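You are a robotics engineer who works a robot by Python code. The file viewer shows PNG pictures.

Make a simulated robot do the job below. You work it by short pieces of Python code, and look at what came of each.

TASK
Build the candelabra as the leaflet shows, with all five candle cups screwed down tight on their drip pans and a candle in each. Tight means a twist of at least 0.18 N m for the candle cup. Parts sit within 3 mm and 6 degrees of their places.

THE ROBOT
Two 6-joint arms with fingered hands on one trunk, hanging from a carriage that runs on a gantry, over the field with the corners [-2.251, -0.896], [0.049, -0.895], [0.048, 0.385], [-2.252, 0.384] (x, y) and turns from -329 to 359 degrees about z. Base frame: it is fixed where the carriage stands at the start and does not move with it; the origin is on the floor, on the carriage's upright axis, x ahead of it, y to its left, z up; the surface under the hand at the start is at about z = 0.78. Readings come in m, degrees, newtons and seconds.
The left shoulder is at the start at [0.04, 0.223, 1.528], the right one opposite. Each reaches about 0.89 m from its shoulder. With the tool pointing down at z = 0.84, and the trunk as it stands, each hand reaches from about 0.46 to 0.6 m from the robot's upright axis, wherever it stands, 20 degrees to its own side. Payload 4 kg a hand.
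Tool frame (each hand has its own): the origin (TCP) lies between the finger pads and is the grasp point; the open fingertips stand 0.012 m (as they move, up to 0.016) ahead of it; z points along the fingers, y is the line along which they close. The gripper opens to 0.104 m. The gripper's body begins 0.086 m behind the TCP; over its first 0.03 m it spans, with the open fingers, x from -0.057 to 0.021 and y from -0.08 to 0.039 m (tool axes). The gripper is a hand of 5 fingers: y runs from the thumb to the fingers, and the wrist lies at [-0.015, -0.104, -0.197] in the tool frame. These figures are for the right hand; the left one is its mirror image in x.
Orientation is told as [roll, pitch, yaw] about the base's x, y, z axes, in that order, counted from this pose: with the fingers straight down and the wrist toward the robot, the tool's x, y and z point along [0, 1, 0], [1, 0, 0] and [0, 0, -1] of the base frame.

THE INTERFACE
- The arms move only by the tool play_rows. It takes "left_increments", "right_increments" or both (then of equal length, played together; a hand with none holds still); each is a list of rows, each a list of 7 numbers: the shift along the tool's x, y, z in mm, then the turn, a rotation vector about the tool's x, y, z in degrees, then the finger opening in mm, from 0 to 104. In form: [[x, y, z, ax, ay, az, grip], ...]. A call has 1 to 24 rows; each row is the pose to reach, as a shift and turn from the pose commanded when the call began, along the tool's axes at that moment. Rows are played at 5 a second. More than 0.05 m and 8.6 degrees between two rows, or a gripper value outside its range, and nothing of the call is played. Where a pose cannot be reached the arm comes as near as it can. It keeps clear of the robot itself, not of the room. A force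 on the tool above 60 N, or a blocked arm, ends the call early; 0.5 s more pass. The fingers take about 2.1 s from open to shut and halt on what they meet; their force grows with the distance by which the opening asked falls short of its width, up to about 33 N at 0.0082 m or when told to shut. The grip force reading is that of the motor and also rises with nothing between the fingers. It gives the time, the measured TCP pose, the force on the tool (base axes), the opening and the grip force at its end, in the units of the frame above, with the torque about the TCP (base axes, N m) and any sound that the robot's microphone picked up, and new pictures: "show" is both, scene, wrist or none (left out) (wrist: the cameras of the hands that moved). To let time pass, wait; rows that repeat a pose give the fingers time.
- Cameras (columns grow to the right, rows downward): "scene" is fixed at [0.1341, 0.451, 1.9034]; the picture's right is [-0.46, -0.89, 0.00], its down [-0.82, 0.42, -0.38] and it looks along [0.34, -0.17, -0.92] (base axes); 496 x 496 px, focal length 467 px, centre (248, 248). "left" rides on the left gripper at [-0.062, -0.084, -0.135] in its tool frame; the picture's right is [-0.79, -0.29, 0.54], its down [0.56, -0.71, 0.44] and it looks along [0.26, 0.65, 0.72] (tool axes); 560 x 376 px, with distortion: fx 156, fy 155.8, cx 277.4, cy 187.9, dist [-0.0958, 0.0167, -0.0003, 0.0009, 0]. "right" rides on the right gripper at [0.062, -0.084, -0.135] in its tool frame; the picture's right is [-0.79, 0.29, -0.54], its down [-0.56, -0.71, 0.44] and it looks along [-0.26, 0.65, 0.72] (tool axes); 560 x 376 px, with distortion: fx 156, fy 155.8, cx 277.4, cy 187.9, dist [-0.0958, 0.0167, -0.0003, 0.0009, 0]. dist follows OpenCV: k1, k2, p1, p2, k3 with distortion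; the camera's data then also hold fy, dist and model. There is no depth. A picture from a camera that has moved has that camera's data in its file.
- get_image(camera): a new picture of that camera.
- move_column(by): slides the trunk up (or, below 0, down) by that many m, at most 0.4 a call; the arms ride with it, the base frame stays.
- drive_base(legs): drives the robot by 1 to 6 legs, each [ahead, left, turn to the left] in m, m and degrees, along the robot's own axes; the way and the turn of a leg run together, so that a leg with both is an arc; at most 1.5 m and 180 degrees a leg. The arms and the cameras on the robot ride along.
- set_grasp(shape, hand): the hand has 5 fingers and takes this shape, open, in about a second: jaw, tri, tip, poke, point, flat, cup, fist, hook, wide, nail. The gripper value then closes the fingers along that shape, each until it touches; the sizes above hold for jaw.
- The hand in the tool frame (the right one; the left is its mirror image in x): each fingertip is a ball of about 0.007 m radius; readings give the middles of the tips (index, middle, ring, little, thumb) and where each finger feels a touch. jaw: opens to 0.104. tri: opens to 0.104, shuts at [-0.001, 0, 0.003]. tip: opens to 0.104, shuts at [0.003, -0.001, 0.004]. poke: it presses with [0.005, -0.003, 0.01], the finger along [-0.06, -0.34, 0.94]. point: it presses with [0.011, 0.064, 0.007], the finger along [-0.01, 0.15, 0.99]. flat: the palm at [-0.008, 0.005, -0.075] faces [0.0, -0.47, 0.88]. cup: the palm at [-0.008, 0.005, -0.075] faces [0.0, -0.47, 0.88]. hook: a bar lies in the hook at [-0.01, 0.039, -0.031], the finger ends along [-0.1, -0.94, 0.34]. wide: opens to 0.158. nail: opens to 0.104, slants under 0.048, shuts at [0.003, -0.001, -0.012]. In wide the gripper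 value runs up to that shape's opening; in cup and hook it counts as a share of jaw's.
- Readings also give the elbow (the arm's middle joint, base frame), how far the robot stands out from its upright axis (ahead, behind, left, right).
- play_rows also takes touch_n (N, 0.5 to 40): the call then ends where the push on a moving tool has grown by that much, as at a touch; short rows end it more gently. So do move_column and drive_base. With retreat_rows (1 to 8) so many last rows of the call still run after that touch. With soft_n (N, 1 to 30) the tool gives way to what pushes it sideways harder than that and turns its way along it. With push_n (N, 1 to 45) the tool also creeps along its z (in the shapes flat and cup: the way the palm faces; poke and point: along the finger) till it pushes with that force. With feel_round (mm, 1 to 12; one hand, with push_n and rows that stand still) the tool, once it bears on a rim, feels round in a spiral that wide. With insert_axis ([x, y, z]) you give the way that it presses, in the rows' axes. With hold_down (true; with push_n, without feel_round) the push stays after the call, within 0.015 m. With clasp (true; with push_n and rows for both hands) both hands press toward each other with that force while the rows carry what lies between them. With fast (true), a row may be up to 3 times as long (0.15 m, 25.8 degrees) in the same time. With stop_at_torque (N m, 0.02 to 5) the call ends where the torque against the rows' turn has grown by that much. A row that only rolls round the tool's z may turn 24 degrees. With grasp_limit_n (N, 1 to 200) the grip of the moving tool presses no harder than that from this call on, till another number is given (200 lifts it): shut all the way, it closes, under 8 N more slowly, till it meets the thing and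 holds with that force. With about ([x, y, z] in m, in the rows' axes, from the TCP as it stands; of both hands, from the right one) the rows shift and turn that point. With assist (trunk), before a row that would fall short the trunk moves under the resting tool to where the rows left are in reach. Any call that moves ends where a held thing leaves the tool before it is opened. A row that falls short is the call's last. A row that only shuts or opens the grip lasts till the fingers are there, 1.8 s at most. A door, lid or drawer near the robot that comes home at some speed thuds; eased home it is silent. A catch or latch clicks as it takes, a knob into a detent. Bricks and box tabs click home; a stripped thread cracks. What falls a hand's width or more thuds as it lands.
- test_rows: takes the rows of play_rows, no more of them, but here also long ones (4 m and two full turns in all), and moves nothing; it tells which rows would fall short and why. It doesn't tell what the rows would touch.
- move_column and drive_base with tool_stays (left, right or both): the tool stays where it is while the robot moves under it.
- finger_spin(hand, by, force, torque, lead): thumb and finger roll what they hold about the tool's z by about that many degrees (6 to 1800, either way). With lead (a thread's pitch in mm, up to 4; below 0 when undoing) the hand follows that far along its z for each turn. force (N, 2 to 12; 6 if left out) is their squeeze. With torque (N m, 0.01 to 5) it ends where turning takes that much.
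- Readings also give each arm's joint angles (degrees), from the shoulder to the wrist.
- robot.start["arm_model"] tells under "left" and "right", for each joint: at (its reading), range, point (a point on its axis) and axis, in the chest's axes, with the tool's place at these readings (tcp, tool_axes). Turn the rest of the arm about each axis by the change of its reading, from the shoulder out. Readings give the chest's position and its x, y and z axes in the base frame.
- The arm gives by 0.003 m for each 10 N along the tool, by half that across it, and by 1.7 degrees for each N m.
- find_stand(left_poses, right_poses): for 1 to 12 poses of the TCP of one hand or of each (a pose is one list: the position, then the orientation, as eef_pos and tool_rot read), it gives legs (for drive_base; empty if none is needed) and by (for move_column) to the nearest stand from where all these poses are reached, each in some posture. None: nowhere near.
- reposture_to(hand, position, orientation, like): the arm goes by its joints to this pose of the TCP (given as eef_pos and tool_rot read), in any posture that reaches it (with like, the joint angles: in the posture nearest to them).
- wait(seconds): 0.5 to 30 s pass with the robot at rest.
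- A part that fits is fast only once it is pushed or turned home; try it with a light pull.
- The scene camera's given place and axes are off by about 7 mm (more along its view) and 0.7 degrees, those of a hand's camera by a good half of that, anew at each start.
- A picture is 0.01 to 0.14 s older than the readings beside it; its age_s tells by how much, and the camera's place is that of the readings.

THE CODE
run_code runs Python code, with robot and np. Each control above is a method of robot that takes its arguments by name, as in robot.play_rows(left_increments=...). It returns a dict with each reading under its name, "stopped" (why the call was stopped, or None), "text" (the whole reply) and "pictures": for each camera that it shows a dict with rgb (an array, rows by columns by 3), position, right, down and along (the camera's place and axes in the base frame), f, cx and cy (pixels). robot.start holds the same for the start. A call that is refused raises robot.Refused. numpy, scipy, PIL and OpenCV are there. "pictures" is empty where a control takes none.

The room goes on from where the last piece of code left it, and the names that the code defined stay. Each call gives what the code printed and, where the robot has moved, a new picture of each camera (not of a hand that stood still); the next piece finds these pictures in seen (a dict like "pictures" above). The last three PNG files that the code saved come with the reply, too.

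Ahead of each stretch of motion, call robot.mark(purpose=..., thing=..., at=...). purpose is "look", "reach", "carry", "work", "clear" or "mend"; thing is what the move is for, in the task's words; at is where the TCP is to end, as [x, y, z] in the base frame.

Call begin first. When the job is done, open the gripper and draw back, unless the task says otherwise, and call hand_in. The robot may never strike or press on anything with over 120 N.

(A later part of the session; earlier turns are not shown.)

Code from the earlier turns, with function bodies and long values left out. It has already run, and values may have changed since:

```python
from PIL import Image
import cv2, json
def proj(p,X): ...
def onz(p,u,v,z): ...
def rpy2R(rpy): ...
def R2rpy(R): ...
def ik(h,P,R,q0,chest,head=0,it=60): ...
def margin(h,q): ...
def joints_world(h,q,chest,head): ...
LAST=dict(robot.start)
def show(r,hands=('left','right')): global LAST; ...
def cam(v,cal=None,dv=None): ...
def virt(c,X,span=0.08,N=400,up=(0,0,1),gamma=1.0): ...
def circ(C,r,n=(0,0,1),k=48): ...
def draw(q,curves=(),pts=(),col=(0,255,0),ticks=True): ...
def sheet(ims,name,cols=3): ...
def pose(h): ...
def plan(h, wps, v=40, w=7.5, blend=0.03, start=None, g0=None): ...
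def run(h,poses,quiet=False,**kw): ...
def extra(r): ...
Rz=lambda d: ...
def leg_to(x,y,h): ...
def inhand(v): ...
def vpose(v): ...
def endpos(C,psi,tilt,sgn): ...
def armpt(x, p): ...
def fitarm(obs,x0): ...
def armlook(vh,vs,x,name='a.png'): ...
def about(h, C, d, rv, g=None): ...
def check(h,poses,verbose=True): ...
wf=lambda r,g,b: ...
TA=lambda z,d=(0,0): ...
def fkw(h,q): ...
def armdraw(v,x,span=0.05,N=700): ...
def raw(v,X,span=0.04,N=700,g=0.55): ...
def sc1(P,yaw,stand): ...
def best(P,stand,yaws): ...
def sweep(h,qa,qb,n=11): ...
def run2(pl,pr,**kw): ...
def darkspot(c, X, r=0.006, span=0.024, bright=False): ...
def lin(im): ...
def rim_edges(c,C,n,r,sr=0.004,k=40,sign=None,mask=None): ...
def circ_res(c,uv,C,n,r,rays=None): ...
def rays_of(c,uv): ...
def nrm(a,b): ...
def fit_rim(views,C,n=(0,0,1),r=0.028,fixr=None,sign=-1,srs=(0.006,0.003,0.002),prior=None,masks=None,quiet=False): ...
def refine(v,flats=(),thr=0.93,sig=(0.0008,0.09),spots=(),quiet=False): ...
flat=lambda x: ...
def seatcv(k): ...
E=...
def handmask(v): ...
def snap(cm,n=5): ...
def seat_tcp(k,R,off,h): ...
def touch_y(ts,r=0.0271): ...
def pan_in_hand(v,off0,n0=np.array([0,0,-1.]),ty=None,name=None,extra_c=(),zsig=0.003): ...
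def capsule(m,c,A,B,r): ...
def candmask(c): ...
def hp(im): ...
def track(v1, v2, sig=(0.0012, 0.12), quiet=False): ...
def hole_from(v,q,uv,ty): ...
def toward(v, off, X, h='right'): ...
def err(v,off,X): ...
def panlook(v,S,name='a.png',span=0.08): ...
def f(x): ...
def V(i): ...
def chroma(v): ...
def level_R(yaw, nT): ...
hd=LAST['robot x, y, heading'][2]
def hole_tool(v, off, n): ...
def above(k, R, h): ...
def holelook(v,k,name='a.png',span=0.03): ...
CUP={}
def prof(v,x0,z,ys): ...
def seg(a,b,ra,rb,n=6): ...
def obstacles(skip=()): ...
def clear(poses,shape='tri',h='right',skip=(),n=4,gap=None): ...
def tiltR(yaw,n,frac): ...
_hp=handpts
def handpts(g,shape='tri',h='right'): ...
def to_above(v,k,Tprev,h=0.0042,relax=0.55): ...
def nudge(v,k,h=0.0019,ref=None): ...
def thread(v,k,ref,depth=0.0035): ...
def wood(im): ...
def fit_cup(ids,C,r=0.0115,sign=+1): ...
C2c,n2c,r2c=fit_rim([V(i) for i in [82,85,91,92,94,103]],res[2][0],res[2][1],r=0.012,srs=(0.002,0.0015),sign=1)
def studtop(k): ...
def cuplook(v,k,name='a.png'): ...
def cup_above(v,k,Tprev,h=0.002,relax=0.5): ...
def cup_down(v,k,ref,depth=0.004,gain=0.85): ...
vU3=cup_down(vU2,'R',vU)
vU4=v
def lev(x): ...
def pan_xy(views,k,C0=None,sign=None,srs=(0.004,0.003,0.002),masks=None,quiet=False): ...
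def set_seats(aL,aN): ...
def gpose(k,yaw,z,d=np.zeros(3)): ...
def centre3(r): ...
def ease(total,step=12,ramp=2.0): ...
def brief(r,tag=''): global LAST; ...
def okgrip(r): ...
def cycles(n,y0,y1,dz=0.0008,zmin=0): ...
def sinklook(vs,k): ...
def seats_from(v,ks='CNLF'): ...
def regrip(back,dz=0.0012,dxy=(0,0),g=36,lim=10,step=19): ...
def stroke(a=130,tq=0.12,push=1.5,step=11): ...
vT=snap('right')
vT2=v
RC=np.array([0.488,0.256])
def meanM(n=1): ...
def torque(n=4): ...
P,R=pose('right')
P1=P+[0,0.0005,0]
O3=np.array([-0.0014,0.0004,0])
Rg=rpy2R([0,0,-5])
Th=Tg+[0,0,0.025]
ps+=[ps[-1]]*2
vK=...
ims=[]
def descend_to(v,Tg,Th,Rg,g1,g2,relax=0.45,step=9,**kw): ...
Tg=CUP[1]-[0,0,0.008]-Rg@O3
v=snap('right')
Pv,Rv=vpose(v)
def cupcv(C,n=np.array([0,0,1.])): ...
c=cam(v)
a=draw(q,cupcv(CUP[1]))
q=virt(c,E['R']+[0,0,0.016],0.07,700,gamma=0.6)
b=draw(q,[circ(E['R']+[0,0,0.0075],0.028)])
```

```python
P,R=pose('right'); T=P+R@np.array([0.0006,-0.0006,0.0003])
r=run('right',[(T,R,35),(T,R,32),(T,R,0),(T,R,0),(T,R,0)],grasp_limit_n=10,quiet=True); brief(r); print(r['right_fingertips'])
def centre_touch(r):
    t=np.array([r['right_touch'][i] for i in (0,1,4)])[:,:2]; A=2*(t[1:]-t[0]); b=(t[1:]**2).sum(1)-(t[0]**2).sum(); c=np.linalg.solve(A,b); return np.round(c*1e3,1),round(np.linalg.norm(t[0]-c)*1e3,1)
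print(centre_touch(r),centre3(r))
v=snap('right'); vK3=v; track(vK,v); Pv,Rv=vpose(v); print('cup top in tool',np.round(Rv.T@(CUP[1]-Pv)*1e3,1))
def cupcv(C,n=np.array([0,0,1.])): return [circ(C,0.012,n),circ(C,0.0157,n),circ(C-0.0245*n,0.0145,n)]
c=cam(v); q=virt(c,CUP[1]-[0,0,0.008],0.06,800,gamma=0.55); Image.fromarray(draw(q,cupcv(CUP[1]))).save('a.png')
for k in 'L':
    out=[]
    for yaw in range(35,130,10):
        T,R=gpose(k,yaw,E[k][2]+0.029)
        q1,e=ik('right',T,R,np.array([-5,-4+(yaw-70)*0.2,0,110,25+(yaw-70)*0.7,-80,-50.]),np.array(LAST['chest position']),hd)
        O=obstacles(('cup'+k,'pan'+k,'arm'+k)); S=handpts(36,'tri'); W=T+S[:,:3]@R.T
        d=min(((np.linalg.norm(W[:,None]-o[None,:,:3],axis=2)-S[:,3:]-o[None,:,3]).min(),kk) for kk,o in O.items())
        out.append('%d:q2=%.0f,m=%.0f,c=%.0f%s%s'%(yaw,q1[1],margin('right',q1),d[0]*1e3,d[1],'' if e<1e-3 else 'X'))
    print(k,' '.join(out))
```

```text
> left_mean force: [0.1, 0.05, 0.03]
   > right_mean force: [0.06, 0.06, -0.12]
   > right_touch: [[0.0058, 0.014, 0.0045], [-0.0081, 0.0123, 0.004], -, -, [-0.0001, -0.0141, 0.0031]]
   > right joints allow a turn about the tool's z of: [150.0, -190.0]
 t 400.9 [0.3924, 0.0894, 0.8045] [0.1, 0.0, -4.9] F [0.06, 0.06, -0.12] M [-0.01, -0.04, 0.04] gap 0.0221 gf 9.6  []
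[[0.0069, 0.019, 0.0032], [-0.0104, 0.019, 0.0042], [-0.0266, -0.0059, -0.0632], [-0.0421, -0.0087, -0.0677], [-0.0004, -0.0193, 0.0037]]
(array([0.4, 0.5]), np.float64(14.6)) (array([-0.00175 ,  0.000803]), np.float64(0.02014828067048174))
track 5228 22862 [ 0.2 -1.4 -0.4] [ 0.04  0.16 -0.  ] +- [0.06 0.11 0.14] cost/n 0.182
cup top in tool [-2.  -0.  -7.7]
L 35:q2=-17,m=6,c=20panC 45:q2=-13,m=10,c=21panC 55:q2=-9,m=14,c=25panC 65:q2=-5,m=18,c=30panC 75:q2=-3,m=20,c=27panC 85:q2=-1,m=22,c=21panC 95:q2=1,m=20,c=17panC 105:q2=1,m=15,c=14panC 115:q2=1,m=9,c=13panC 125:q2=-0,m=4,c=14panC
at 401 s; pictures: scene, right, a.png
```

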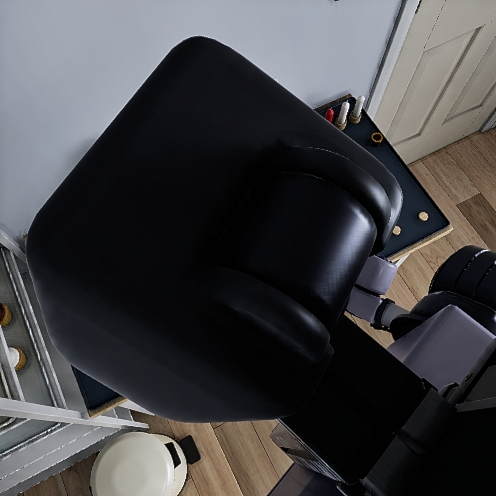

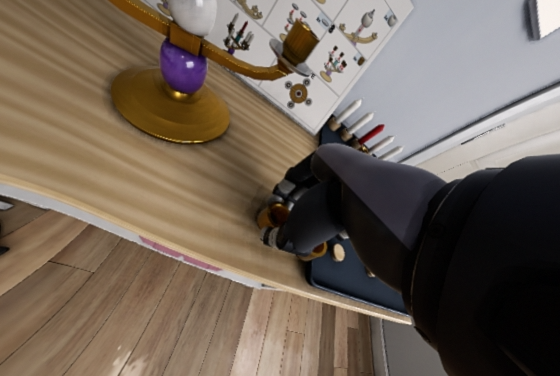

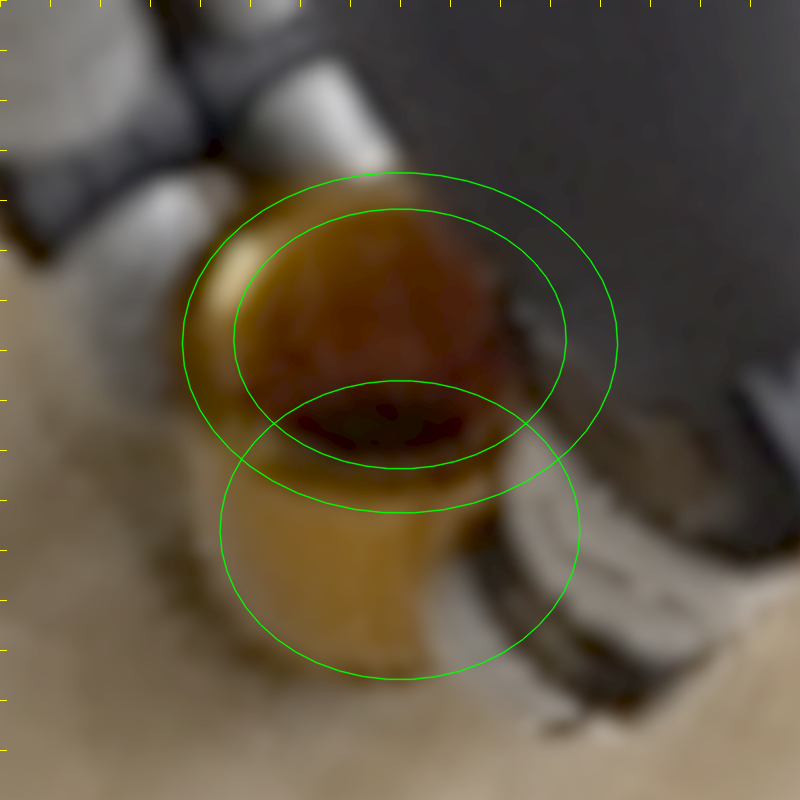

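```python
oB=np.array([-0.0012,0.0005,0.0226]); nK=vpose(vK3)[1].T@np.array([0,0,1.]); print(nK)
def yawrange(X,chest,head,h='right',lo=-60,hi=190,st=5,m=4):
    # longest run of yaws reached without limits or self-collision
    q=np.array([-10,15,0,110,15,-70,0.]); y0=int(head+10); ok={}
    for rng in (range(y0,hi,st),range(y0,lo,-st)):
        qq=q.copy()
        for y in rng:
            q1,e=ik(h,np.array(X),rpy2R([0,0,y]),qq,np.array(chest),head)
            if e<1e-3: qq=q1
            ok[y]=e<1e-3 and margin(h,q1)>m and q1[1]>-9 and abs(q1[5])>15
    best=(0,0); s=None
    for y in sorted(ok):
        if ok[y]:
            s=y if s is None else s
            if y-s>best[1]-best[0]: best=(s,y)
        else: s=None
    return best
for bx,by,hh,cz in ((0.012,0.371,20,1.431),(0.012,0.38,35,1.431),(-0.03,0.38,35,1.431),(-0.03,0.38,45,1.431),(-0.06,0.38,45,1.431),(-0.06,0.38,45,1.38),(-0.09,0.38,55,1.38)):
    print(bx,by,hh,cz,{k:yawrange(E[k]+[0,0,0.03],[bx,by,cz],hh) for k in 'LFNC'})
vl=snap('left'); print(LAST['left_eef_pos'],LAST['left_tool_rot'],LAST['left_joint angles'],LAST['left_elbow'],LAST['stands out'])
Image.fromarray((255*(vl['rgb']/255.)**0.7).astype(np.uint8)).resize((1120,752),Image.LANCZOS).save('a.png')
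Image.fromarray(V(139)['rgb'][:150,100:360]).resize((1300,750),Image.LANCZOS).save('b.png')
```

```text
[ 0.0021348  -0.00277457 -0.99999387]
0.012 0.371 20 1.431 {'L': (55, 120), 'F': (-5, 120), 'N': (5, 130), 'C': (5, 115)}
0.012 0.38 35 1.431 {'L': (15, 145), 'F': (-55, 140), 'N': (-55, 40), 'C': (-55, 65)}
-0.03 0.38 35 1.431 {'L': (-10, 145), 'F': (-55, 135), 'N': (-55, 45), 'C': (-55, 150)}
-0.03 0.38 45 1.431 {'L': (-55, 165), 'F': (-55, 155), 'N': (-55, 0), 'C': (-50, 5)}
-0.06 0.38 45 1.431 {'L': (-55, 160), 'F': (-55, 150), 'N': (-55, 0), 'C': (-50, 5)}
-0.06 0.38 45 1.38 {'L': (-55, 160), 'F': (-55, 20), 'N': (-45, -30), 'C': (145, 175)}
-0.09 0.38 55 1.38 {'L': (-50, 25), 'F': (115, 165), 'N': (0, 0), 'C': (0, 0)}
[0.0777, 0.8073, 0.9117] [-0.2, 0.1, 29.8] [-56.6, 35.2, 0.0, 121.4, -12.3, -32.9, 53.9] [-0.2972, 0.707, 1.2478] [0.313, 0.256, 0.497, 0.46]
at 401 s; pictures: a.png, b.png
```

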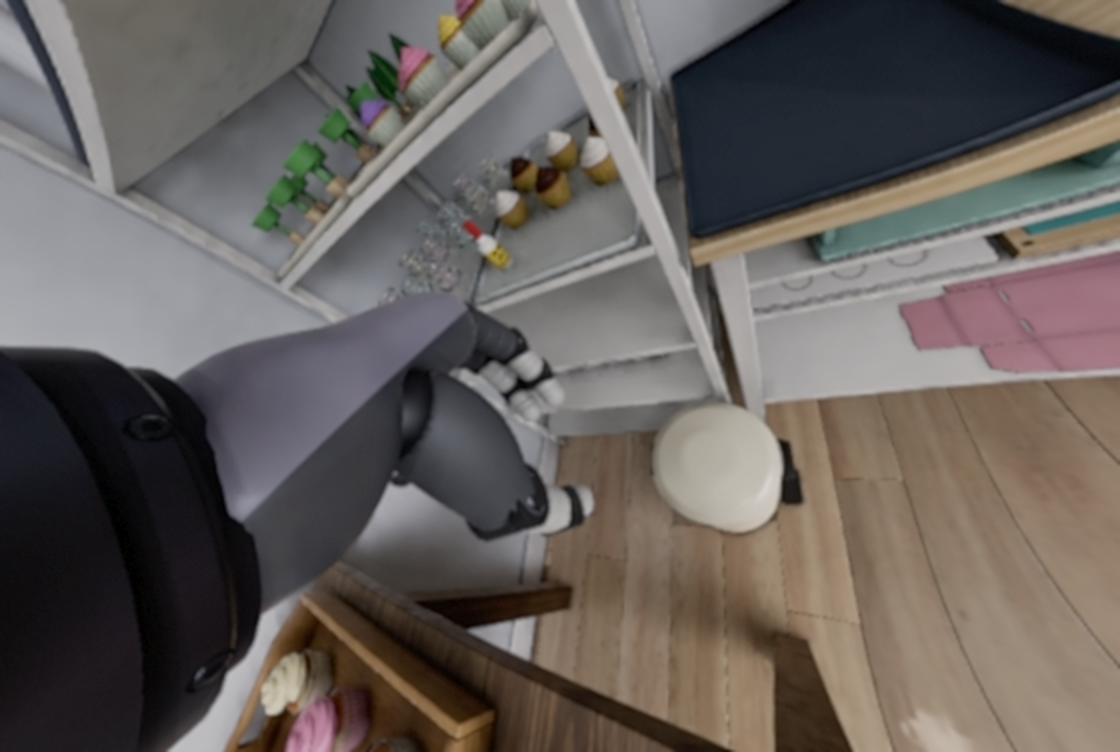

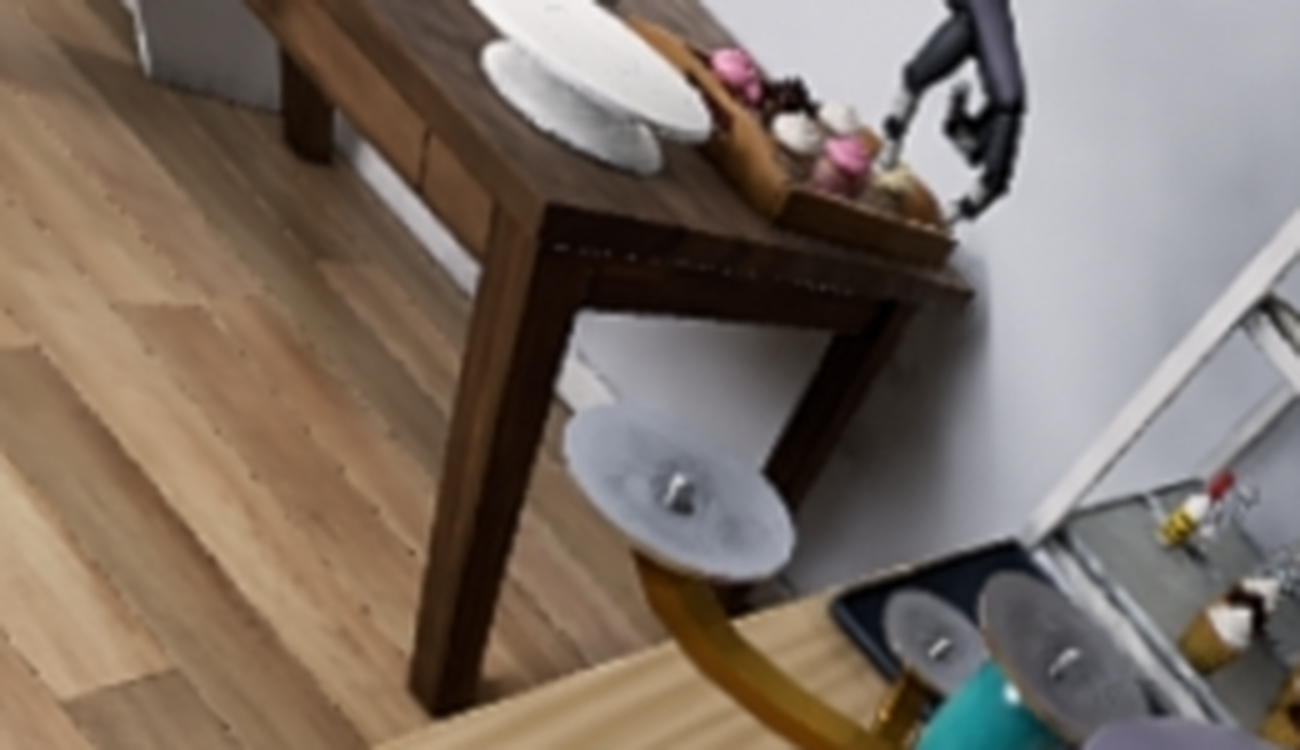

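```python
HELD=seg([-0.001,0,0.0],[-0.001,0,0.014],0.016,0.014,3)
NB=(-0.03,0.38,35); chN=np.array([NB[0],NB[1],1.4318])
print('left stays:',ik('left',*pose('left'),np.array(LAST['left_joint angles']),chN,35))
print('left elbow',joints_world('left',ik('left',*pose('left'),np.array(LAST['left_joint angles']),chN,35)[0],chN,35).round(2).tolist())
for y in (-15,-5,5): print('cup2',y,ik('right',CUP[2]-[0,0,0.008],tiltR(y,n2c,1),np.array([-35,25,0,100,-10,-30,50.]),chN,35))
def rides(P,R,new):
    b=np.array(LAST['robot x, y, heading']); Q=Rz(new[2]-b[2]); return np.r_[new[:2],0]+Q@(P-np.r_[b[:2],0]),Q@R
for Pst,yw in (([0.45,0.16,1.02],40),([0.47,0.20,1.02],50)):
    R=rpy2R([0,0,yw]); P2,R2=rides(np.array(Pst),R,NB); print(P2,R2rpy(R2))
    ps=plan('right',[(pose('right')[0]+[0.003,0,0.03],None,0),([0.43,0.10,0.93],[0,0,15],0),([0.455,0.135,1.005],[0,0,yw*0.75],0),(Pst,R,0)],32,7,0.025)
    check('right',ps); clear(ps,gap=22,skip=('c1',))
    clear([(Pst+(P2-Pst)*s,rpy2R([0,0,yw+15*s]),22) for s in np.linspace(0,1,6)],skip=('c1',))
print(leg_to(*NB))
```

```text
left stays: (array([-26.18330892,   7.69099411,   0.        , 121.55886112,
         7.93319458, -58.23863025,  -1.34690437]), np.float64(1.0536858884812272e-08))
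left elbow [[-0.08, 0.53, 1.43], [-0.13, 0.59, 1.43], [-0.25, 0.55, 1.11], [-0.17, 0.61, 1.09], [-0.02, 0.77, 1.11], [0.01, 0.79, 1.07]]
cup2 -15 (array([-45.41318234,  25.3430036 ,   0.        ,  90.31333238,
       -38.68340956, -42.43329961,  94.98694636]), np.float64(2.4863634212146945e-07))
cup2 -5 (array([-47.54378896,  28.16578557,   0.        ,  89.81065966,
       -39.17362433, -35.15770053,  90.99562028]), np.float64(4.244115188060371e-08))
cup2 5 (array([-49.31840876,  31.16072735,   0.        ,  88.93641456,
       -39.54035579, -27.80873881,  87.0238485 ]), np.float64(2.846402708258772e-06))
[0.44730206 0.28735101 1.02      ] [ 0.   0.  54.8]
check n=10 margin 10 maxdq 7 min|q6| 35 q2 16..58 rack 0.66 err 0.0000 [-38.  58.   0. 134.  29. -47.  23.]
clear: ['c2 22 @0 [-1, 0, 0]', 'panN 52 @0 [66, -94, -146]', 'trayrim 54 @0 [-10, 18, 4]', 'panC 67 @9 [9, 18, 4]']
clear: ['panC 26 @4 [-1, 0, 14]', 'stem 33 @4 [-1, 0, 14]', 'panN 54 @2 [-1, 0, 14]', 'armN 65 @2 [-1, 0, 14]']
[0.45642069 0.33113286 1.02      ] [ 0.   0.  64.8]
check n=11 margin 12 maxdq 15 min|q6| 35 q2 16..59 rack 0.63 err 0.0000 [-21.  40.   0. 132.  41. -66.  -4.]
clear: ['c2 22 @0 [-1, 0, 0]', 'panC 36 @10 [-1, 0, 14]', 'stem 46 @10 [-1, 0, 14]', 'panN 52 @0 [66, -94, -146]']
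clear: ['panC 24 @2 [-1, 0, 14]', 'stem 24 @2 [-1, 0, 14]', 'panN 63 @1 [-1, 0, 14]', 'armN 78 @1 [-1, 0, 14]']
[-0.0336, 0.0272, 14.8]
at 401 s; pictures: none, as the robot has not moved
```

```python
robot.mark(purpose='carry',thing='second candle cup',at=[0.449,0.346,0.921])
ps=plan('right',[(pose('right')[0]+[0.003,0,0.03],None,0),([0.435,0.10,0.93],[0,0,15],0),([0.46,0.14,1.005],[0,0,38],0),([0.47,0.205,1.022],[0,0,52],0)],32,7,0.025)
check('right',ps); r=run('right',ps,quiet=True); brief(r); print(r.get('right_touch'))
if not r['stopped']:
    r=robot.drive_base(legs=[leg_to(*NB)],tool_stays='left'); show(r); extra(r)
    ch=np.array(r['chest position']); hd=r['robot x, y, heading'][2]
    v=snap('right'); vU=v; refine(v); print(vpose(v)[0]); G=seats_from(v,'LC')
    q=virt(cam(v),E['L']+[0,0,0.008],0.09,600,gamma=0.7); Image.fromarray(draw(q,[circ(G['L'],0.028),circ(studtop('L'),0.003)])).save('a.png')
```

```text
check n=12 margin 12 maxdq 13 min|q6| 35 q2 16..56 rack 0.63 err 0.0000 [-19.  40.   0. 132.  42. -67.  -6.]
   > right_touch: [[0.0062, 0.015, 0.0039], [-0.0078, 0.0119, 0.004], -, -, [-0.0002, -0.0134, 0.0027]]
   > right joints allow a turn about the tool's z of: [80.0, -70.0]
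 t 404.0 [0.4705, 0.2059, 1.0206] [-0.1, 0.3, 51.8] F [-1.1, 0.2, -1.0] M [0.01, 0.0, 0.01] gap 0.0215 gf 10.1  []
[[0.0062, 0.015, 0.0039], [-0.0078, 0.0119, 0.004], None, None, [-0.0002, -0.0134, 0.0027]]
t 406.8 stopped None base [-0.0296, 0.3755, 34.3] chest [-0.0287, 0.3794, 1.432]
  left [0.078, 0.8054, 0.9119] [0.0, -0.1, 29.7] F [0.3, 0.7, 0.3] M [0.0, 0.01, 0.0] gap 0.048 gf 0.0 q [-27.0, 8.5, 0.0, 121.9, 7.6, -57.6, 0.0]
  right [0.4556, 0.3378, 1.0211] [0.0, 0.3, 66.3] F [0.0, -0.5, 0.5] M [-0.01, -0.05, 0.01] gap 0.0225 gf 10.4 q [-17.7, 36.9, 0.0, 131.7, 41.1, -69.8, -7.6]
   > right_touch: [[0.0069, 0.015, 0.0038], [-0.0065, 0.0118, 0.0033], -, -, [0.0017, -0.0133, 0.0022]]
refined 8 [ 0.8 -0.8 -0.4] [-0.04 -0.    0.01] rms 0.15
[0.45637415 0.33702913 1.02071889]
C [0.4542 0.349  0.8952] tilt 0.0 to az 154 r 0.0280 [4] med 0.11
C [0.489  0.256  0.9681] tilt 0.0 to az 123 r 0.0280 [31] med 0.34
at 407 s; pictures: scene, right, a.png
```

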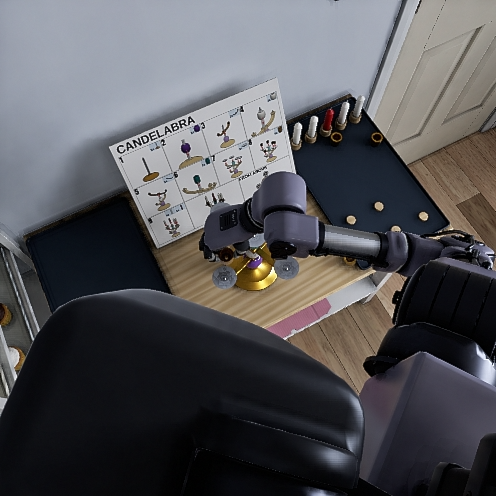

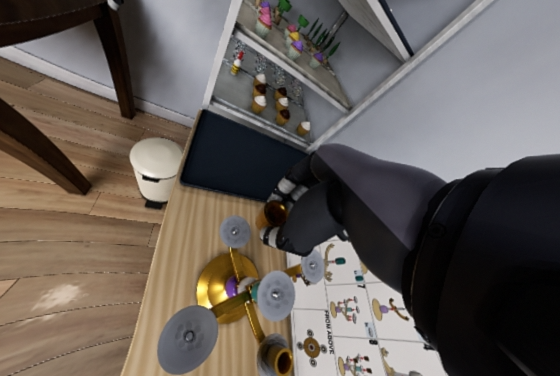

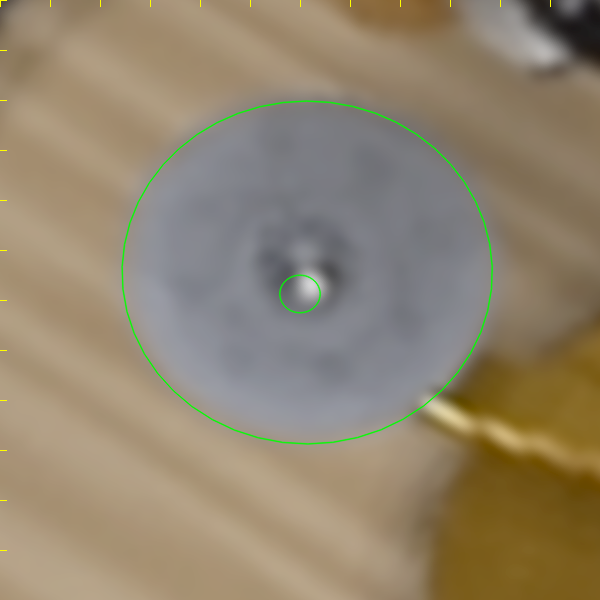

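```python
def seats_chroma(v,ks,start=None):
    cc=chroma(v); out={}
    for k in ks: out[k]=pan_xy([cc],k,None if start is None else start.get(k),sign=-1,masks=[handmask(v)])
    return out
G=seats_chroma(vU,'LN',{'L':np.array([0.4545,0.349,0])})
q=virt(cam(vU),E['L']+[0,0,0.008],0.09,600); print('stud',onz(q,305,252,0.8982))
set_seats(109.8,200.5); print({k:np.round(x,4) for k,x in E.items()})
out=[]
for yaw in range(-20,150,10):
    T,R=gpose('L',yaw,E['L'][2]+0.028)
    q1,e=ik('right',T,R,np.array([-10,10+(yaw-40)*0.2,0,115,10+(yaw-40)*0.7,-70,-(yaw-40)*0.7]),ch,hd)
    O=obstacles(('cupL','panL','armL')); S=_hp(36,'tri'); W=T+S[:,:3]@R.T
    dd=[((np.linalg.norm(W[:,None]-o[None,:,:3],axis=2)-S[:,3:]-o[None,:,3]),kk) for kk,o in O.items()]; d=min(dd,key=lambda x:x[0].min()); j=np.unravel_index(d[0].argmin(),d[0].shape)[0]
    print(yaw,np.round(q1),'m=%.0f c=%.0f'%(margin('right',q1),d[0].min()*1e3),d[1],np.round(S[j]*1e3),'' if e<1e-3 else 'X')
```

```text
C [0.4552 0.3489 0.8953] tilt 0.0 to az -152 r 0.0281 [38] med 0.18
C [0.3968 0.2228 0.9441] tilt 0.0 to az -57 r 0.0277 [35] med 0.26
stud [0.454844   0.34986375 0.8982    ]
{'L': array([0.4546, 0.3487, 0.8877]), 'R': array([0.5214, 0.1633, 0.8872]), 'F': array([0.5803, 0.2905, 0.9355]), 'N': array([0.3957, 0.2215, 0.9366]), 'C': array([0.488 , 0.256 , 0.9605])}
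-20 [-11. -11.   0. 105. -41. -71.  56.] m=12 c=9 panC [-46.  28. -45.  11.] 
-10 [-13.  -9.   0. 107. -35. -67.  46.] m=14 c=8 panC [-46.  28. -45.  11.] 
0 [-15.  -7.   0. 110. -27. -64.  36.] m=16 c=10 panC [-46.  28. -45.  11.] 
10 [-16.  -4.   0. 112. -19. -62.  26.] m=19 c=15 panC [-46.  16. -50.  10.] 
20 [-17.   0.   0. 114. -10. -61.  16.] m=23 c=18 panC [-46.   4. -55.   9.] 
30 [-18.   4.   0. 116.  -0. -61.   7.] m=27 c=19 panC [-46.  -8. -60.   8.] 
40 [-18.   9.   0. 116.  10. -61.  -2.] m=28 c=20 panC [-46.  -8. -60.   8.] 
50 [-18.  14.   0. 117.  20. -62. -11.] m=27 c=23 panC [-46.  -8. -60.   8.] 
60 [-17.  18.   0. 116.  29. -63. -20.] m=28 c=28 panC [-46.  -8. -60.   8.] 
70 [-15.  22.   0. 115.  38. -65. -29.] m=29 c=28 panC [  0. -41. -58.  18.] 
80 [-13.  24.   0. 113.  46. -68. -39.] m=31 c=22 panC [  0. -41. -58.  18.] 
90 [-11.  26.   0. 111.  53. -73. -49.] m=33 c=17 panC [  0. -41. -58.  18.] 
100 [ -7.  27.   0. 108.  58. -79. -58.] m=36 c=14 panC [  0. -41. -58.  18.] 
110 [ -4.  26.   0. 105.  61. -85. -67.] m=30 c=13 panC [  0. -41. -58.  18.] 
120 [ -0.  25.   0. 102.  62. -93. -76.] m=22 c=13 panC [  0. -41. -58.  18.] 
130 [   3.   23.    0.   99.   61. -100.  -85.] m=15 c=16 panC [  0. -41. -58.  18.] 
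140 [   6.   21.    0.   96.   59. -107.  -94.] m=8 c=20 panC [  0. -41. -58.  18.]
at 407 s; pictures: none, as the robot has not moved
```

```python
E['L'][:2]=[0.4548,0.3493]
R=level_R(122,nK); T=studtop('L')+[0,0,0.03]-R@oB
ps=plan('right',[([0.455,0.349,1.0],level_R(95,nK),0),(T,R,0)],20,8,0.015); ps+=[ps[-1]]*2
clear(ps,gap=22,skip=('c1',))
if check('right',ps):
    r=run('right',ps,quiet=True); brief(r); print(r.get('right_touch'))
    v=snap('right'); vU1=v; refine(v); Pv,Rv=vpose(v); print(Pv,T); c=cam(v)
    G=seats_chroma(v,'C')
    B=Pv+Rv@oB; nn=Rv@nK
    q=virt(c,(B+studtop('L'))/2,0.09,900,gamma=0.6); Image.fromarray(draw(q,cupcv(B+0.0303*nn,nn)+[circ(studtop('L'),0.003),circ(E['L']+[0,0,0.0023],0.0035),circ(E['L']+[0,0,0.0075],0.028)])).save('a.png')
```

```text
clear: ['armL 24 @8 [-1, 0, 14]', 'panC 26 @8 [0, -34, -30]', 'panL 33 @8 [-1, 0, 14]', 'stem 38 @8 [0, -34, -30]']
check n=11 margin 13 maxdq 9 min|q6| 70 q2 28..38 rack 0.47 err 0.0000 [  0.  28.   0. 107.  65. -96. -72.]
   > left_mean force: [0.35, -0.25, -0.28]
   > right_mean force: [-0.24, 0.16, -0.34]
   > right_touch: [[0.0065, 0.0144, 0.005], [-0.0075, 0.0117, 0.0041], -, -, [0.001, -0.0135, 0.0028]]
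   > right joints allow a turn about the tool's z of: [130.0, -20.0]
 t 409.0 [0.4543, 0.3481, 0.9512] [0.0, 0.2, 121.9] F [-0.24, 0.16, -0.34] M [0.0, 0.01, 0.02] gap 0.0227 gf 9.7  []
[[0.0065, 0.0144, 0.005], [-0.0075, 0.0117, 0.0041], None, None, [0.001, -0.0135, 0.0028]]
refined 5 [0.4 0.7 0.1] [ 0.   -0.02  0.04] rms 0.13
[0.45465747 0.3487924  0.95125083] [0.45405499 0.34831882 0.95080381]
C [0.4885 0.2568 0.9681] tilt 0.0 to az 108 r 0.0280 [32] med 0.44
at 409 s; pictures: scene, right, a.png
```

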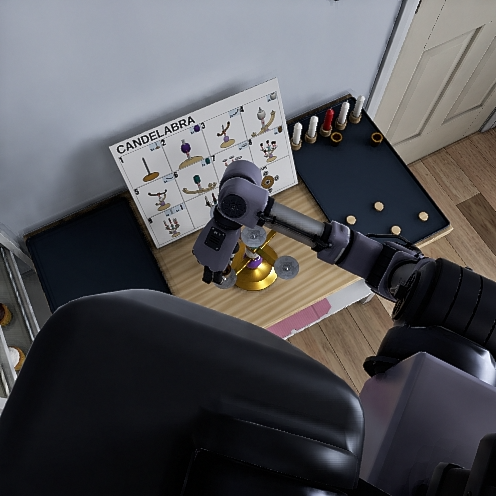

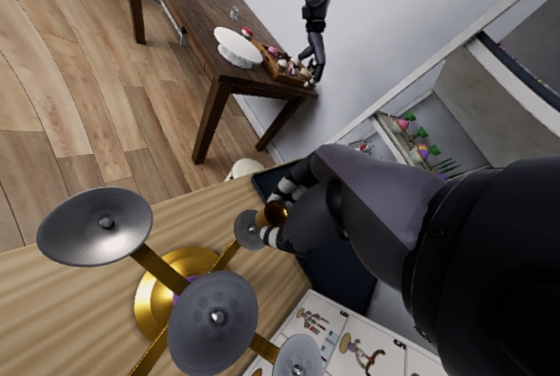

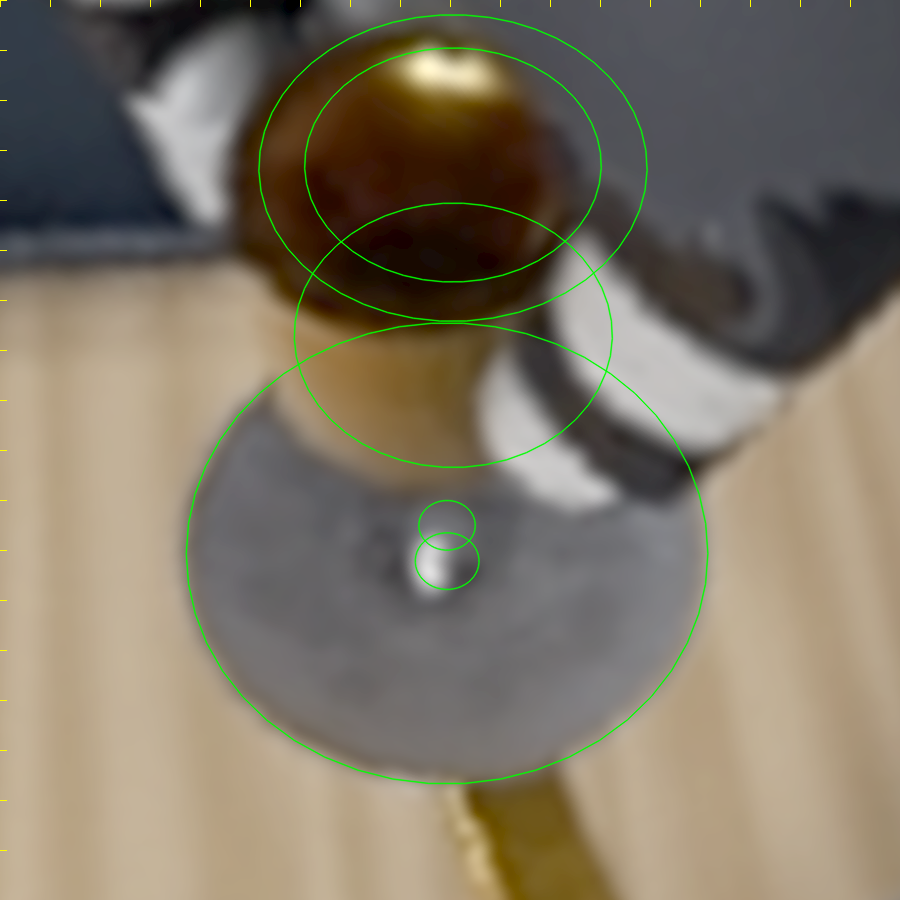

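```python
E['L'][:2]=[0.4542,0.3489]; oB=np.array([0.0017,0.0004,0.0226])
def cuplook(v,k,name='a.png'):
    Pv,Rv=vpose(v); B=Pv+Rv@oB; nn=Rv@nK; q=virt(cam(v),B+[0,0,0.012],0.07,700,gamma=0.55)
    Image.fromarray(draw(q,cupcv(B+0.0303*nn,nn)+[circ(E[k]+[0,0,0.0075],0.028)])).save(name); return q
vU2=cup_above(vU1,'L',T,h=0.003)
```

```text
t 410.7 stopped None base [-0.0297, 0.3755, 34.3] chest [-0.0287, 0.3794, 1.432]
  right [0.4551, 0.3472, 0.9227] [-0.2, 0.1, 121.8] F [-0.1, 0.9, -0.9] M [0.03, 0.0, 0.01] gap 0.0219 gf 9.8 q [0.3, 25.5, 0.0, 102.5, 62.7, -94.4, -76.7]
   > left_mean force: [-0.2, -0.29, -0.19]
   > right_mean force: [0.0, 0.53, -0.61]
   > right_touch: [[0.0066, 0.0148, 0.0046], [-0.0077, 0.0124, 0.003], -, -, [-0.0004, -0.0129, 0.0032]]
   > right joints allow a turn about the tool's z of: [140.0, -20.0]
track 1998 7543 [ 0.5  0.8 -0.5] [-0.17  0.08  0.01] +- [0.18 0.2  0.16] cost/n 0.205
error mm [-0.17 -1.48 -1.65]
at 411 s; pictures: scene, right, a.png
```

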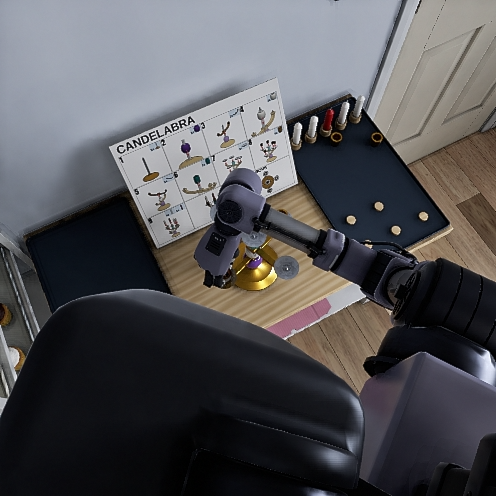

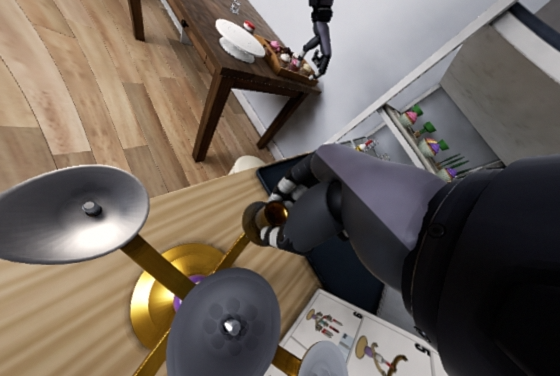

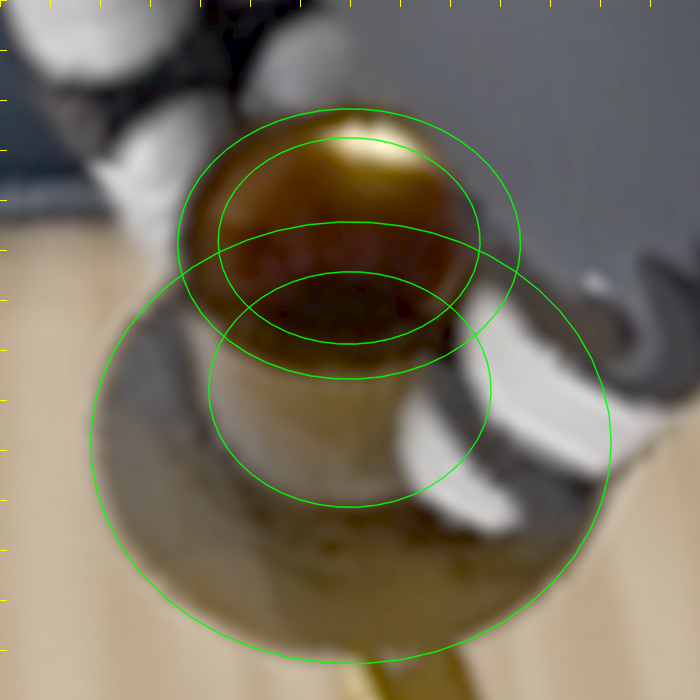

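```python
def cup_down(v,k,ref,depth=0.004,gain=0.9):
    S=studtop(k); P,R=pose('right'); T=toward(v,oB,S); T[:2]=P[:2]+(T[:2]-P[:2])*gain; print(np.round((T-P)*1e3,1))
    zs=list(np.arange(min(0.001,P[2]-T[2]),-depth-1e-6,-0.0006))
    T1=np.r_[T[:2],max(P[2]-0.001,T[2]+zs[0])]
    r=run('right',[(T1,R,0),(T1,R,0)]+[(T+[0,0,z],R,0) for z in zs]+[(T+[0,0,zs[-1]],R,0)],touch_n=2.6,quiet=True); brief(r)
    w=snap('right'); track(ref,w); err(w,oB,S); cuplook(w,k); return w
vU3=cup_down(vU2,'L',vU1)
```

```text
[ 0.2  1.3 -1.3]
   > right_touch: [[0.007, 0.0138, 0.0039], [-0.0071, 0.0124, 0.0025], -, -, [0.0017, -0.0129, 0.0031]]
   > right joints allow a turn about the tool's z of: [140.0, -20.0]
   > stopped in row 11 (right hand): the force on the tool changed by as much as was asked; the commanded pose now lies on the row's line, as far along as the tool got
 t 413.4 [0.4568, 0.3484, 0.9208] [0.0, 0.1, 121.9] F [0.4, -0.5, 1.4] M [0.01, 0.0, 0.01] gap 0.0222 gf 9.6 stopped in row 11 (right hand): the force on the tool changed by as much as was asked; the []
track 1960 7370 [-0.2  1.4 -1.3] [-0.13 -0.06 -0.02] +- [0.18 0.2  0.15] cost/n 0.230
error mm [ 0.75  0.26 -1.33]
at 413 s; pictures: scene, a.png
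```

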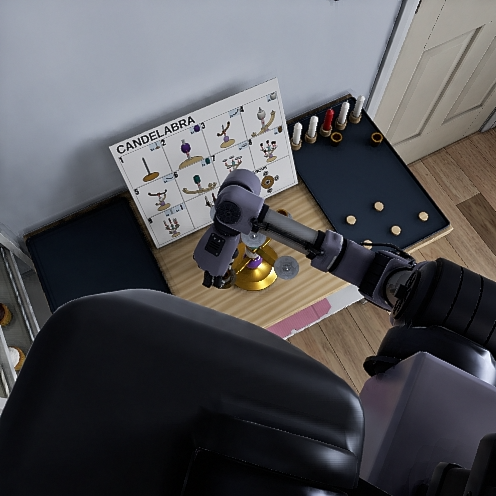

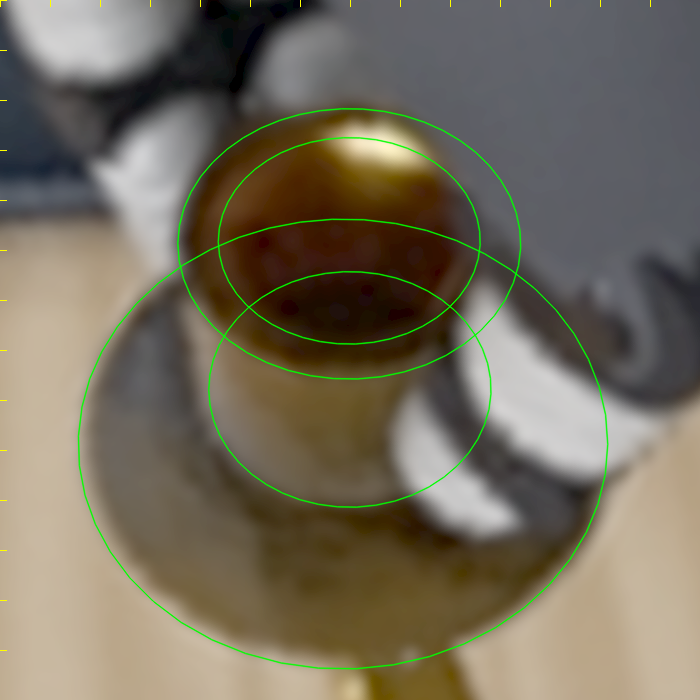

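```python
robot.mark(purpose='work',thing='second candle cup',at=[0.455,0.349,0.917])
AB=[0.0017,0.0004,0]
r=stroke(112,tq=0.12,push=2,step=10)
def pull(mm=2.0):
    rows=[[0,0,-z,0,0,0,0] for z in (mm*0.35,mm*0.7,mm,mm,mm,mm)]
    r=robot.play_rows(right_increments=rows,show='none'); brief(r,'pull  '); return r
if not r['stopped']: r=pull(2.2)
v=snap('right'); vY=v; refine(v); print(vpose(v)[0]); cuplook(v,'L')
```

```text
turn   t 416.8 [0.4555, 0.3479, 0.9194] [-0.2, 0.1, 10.0] F [-0.02, -0.59, 1.61] M [-0.02, 0.01, 0.05] gap 0.0225 gf 9.9  []
      [[0.0059, 0.0147, 0.0031], [-0.0077, 0.0129, 0.0029], None, None, [-0.0001, -0.0127, 0.003]]
pull   t 418.1 [0.455, 0.3465, 0.9192] [-0.5, 0.2, 10.1] F [0.82, -0.93, -0.55] M [0.0, -0.02, 0.02] gap 0.0218 gf 9.6  []
refined 16 [ 1.1 -0.4 -0.1] [ 0.07  0.03 -0.05] rms 0.08
[0.45605323 0.34610752 0.9190506 ]
at 418 s; pictures: scene, right, a.png
```

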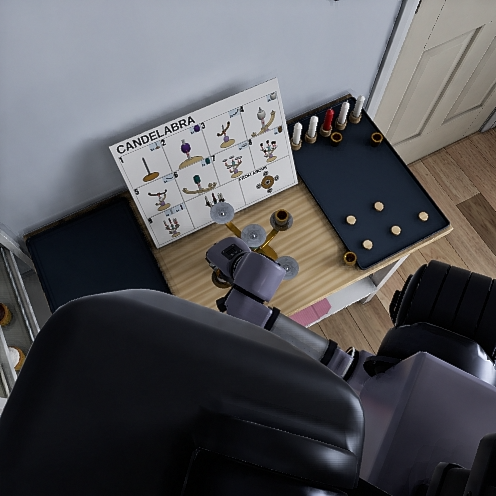

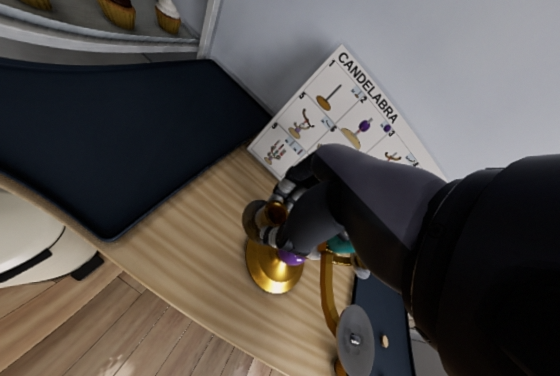

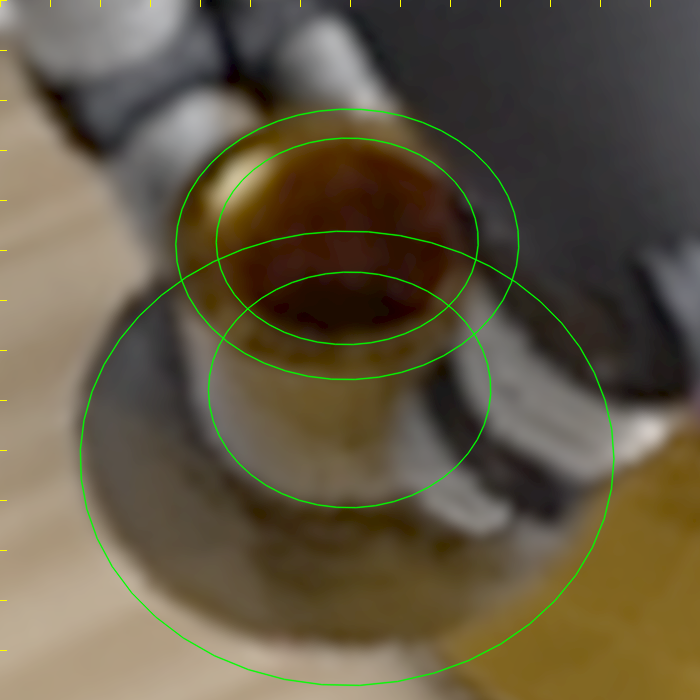

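```python
def pan_under(v,k,C0,B=None):
    c=cam(v); m=handmask(v); Pv,Rv=vpose(v); B=Pv+Rv@oB if B is None else B
    cv2.fillConvexPoly(m,cv2.convexHull(np.round(proj(c,np.r_[circ(B+[0,0,0.03],0.019),circ(B+[0,0,0.005],0.0175)])).astype(np.int32)),1)
    C=pan_xy([v],k,C0,masks=[m],srs=(0.004,0.003,0.002)); print('   pan - cup axis mm',np.round((C-B)[:2]*1e3,1)); return C
Cp=pan_under(vY,'L',np.array([0.458,0.348,0])); 
Cp3=pan_under(vU3,'L',E['L']); 
ims=[]
for v,C in ((vY,Cp),(vU3,Cp3)):
    Pv,Rv=vpose(v); B=Pv+Rv@oB; q=virt(cam(v),B+[0,0,0.008],0.08,700,gamma=0.55); ims.append(draw(q,[circ(C,0.028)]))
sheet(ims,'a.png',2)
vs_=snap('scene'); q=virt(cam(vs_),[*RC,0.9],0.35,800,gamma=0.7); Image.fromarray(draw(q,[circ(E[k]+[0,0,0.0075],0.028) for k in E]+[circ(E['R']+[0,0,0.037],0.0157)])).save('b.png')
```

```text
C [0.4575 0.3484 0.8952] tilt 0.0 to az 172 r 0.0280 [19] med 0.2
   pan - cup axis mm [1.4 0.7]
C [0.4546 0.3491 0.8953] tilt 0.0 to az -22 r 0.0280 [19] med 0.67
   pan - cup axis mm [-0.3 -0.1]
at 418 s; pictures: a.png, b.png
```

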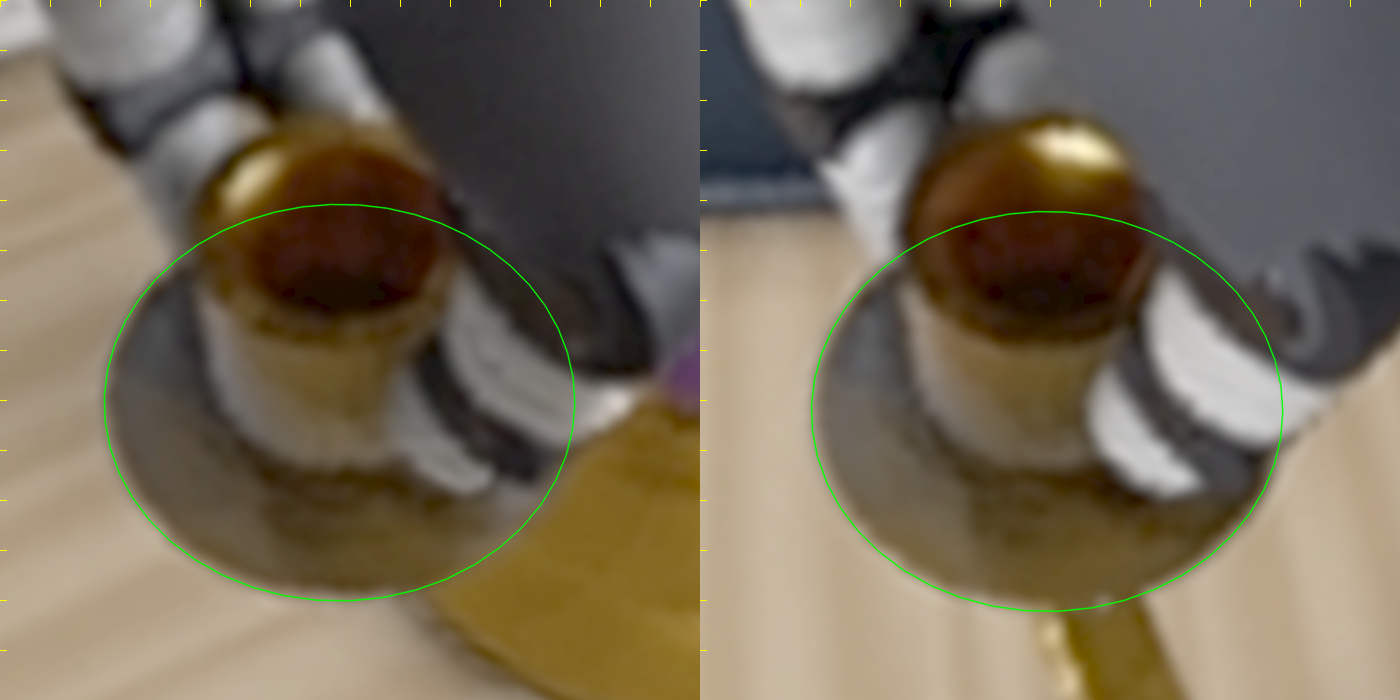

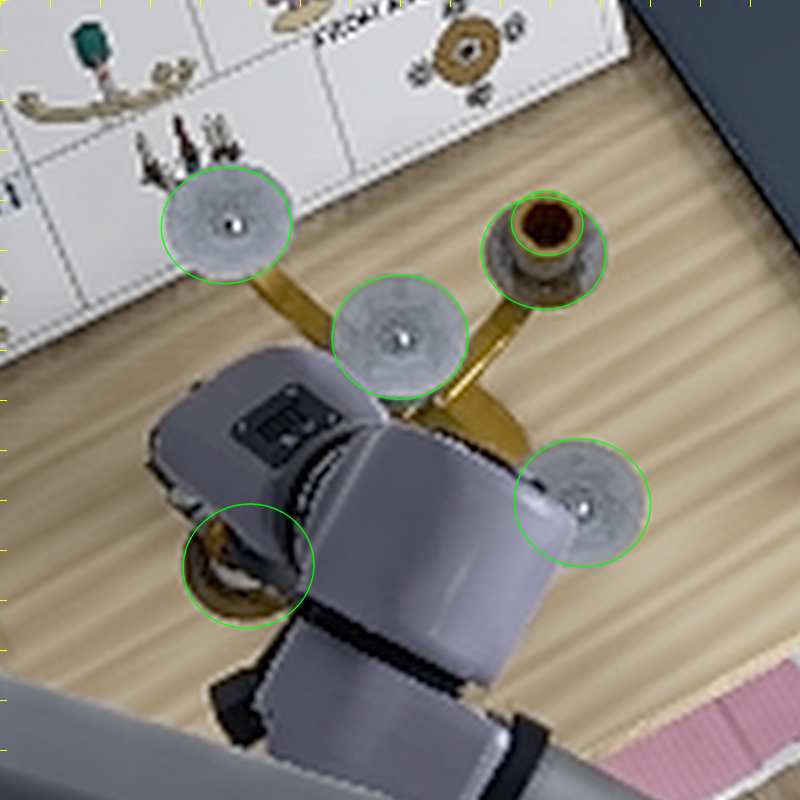

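```python
r=pull(3.0)
v=snap('right'); track(vY,v); print(vpose(v)[0]); Cp=pan_under(v,'L',Cp); cuplook(v,'L')
```

```text
pull   t 419.6 [0.4537, 0.3461, 0.9218] [-0.5, 0.2, 10.1] F [1.33, -2.8, -3.31] M [-0.02, -0.02, 0.0] gap 0.0216 gf 9.5  []
track 6756 21996 [ 1.3 -0.5 -1.4] [ 0.01 -0.01 -0.07] +- [0.06 0.06 0.1 ] cost/n 0.154
[0.45496873 0.34558146 0.92037784]
C [0.4572 0.3476 0.8952] tilt 0.0 to az 161 r 0.0280 [20] med 0.4
   pan - cup axis mm [2.2 0.5]
at 420 s; pictures: scene, a.png
```

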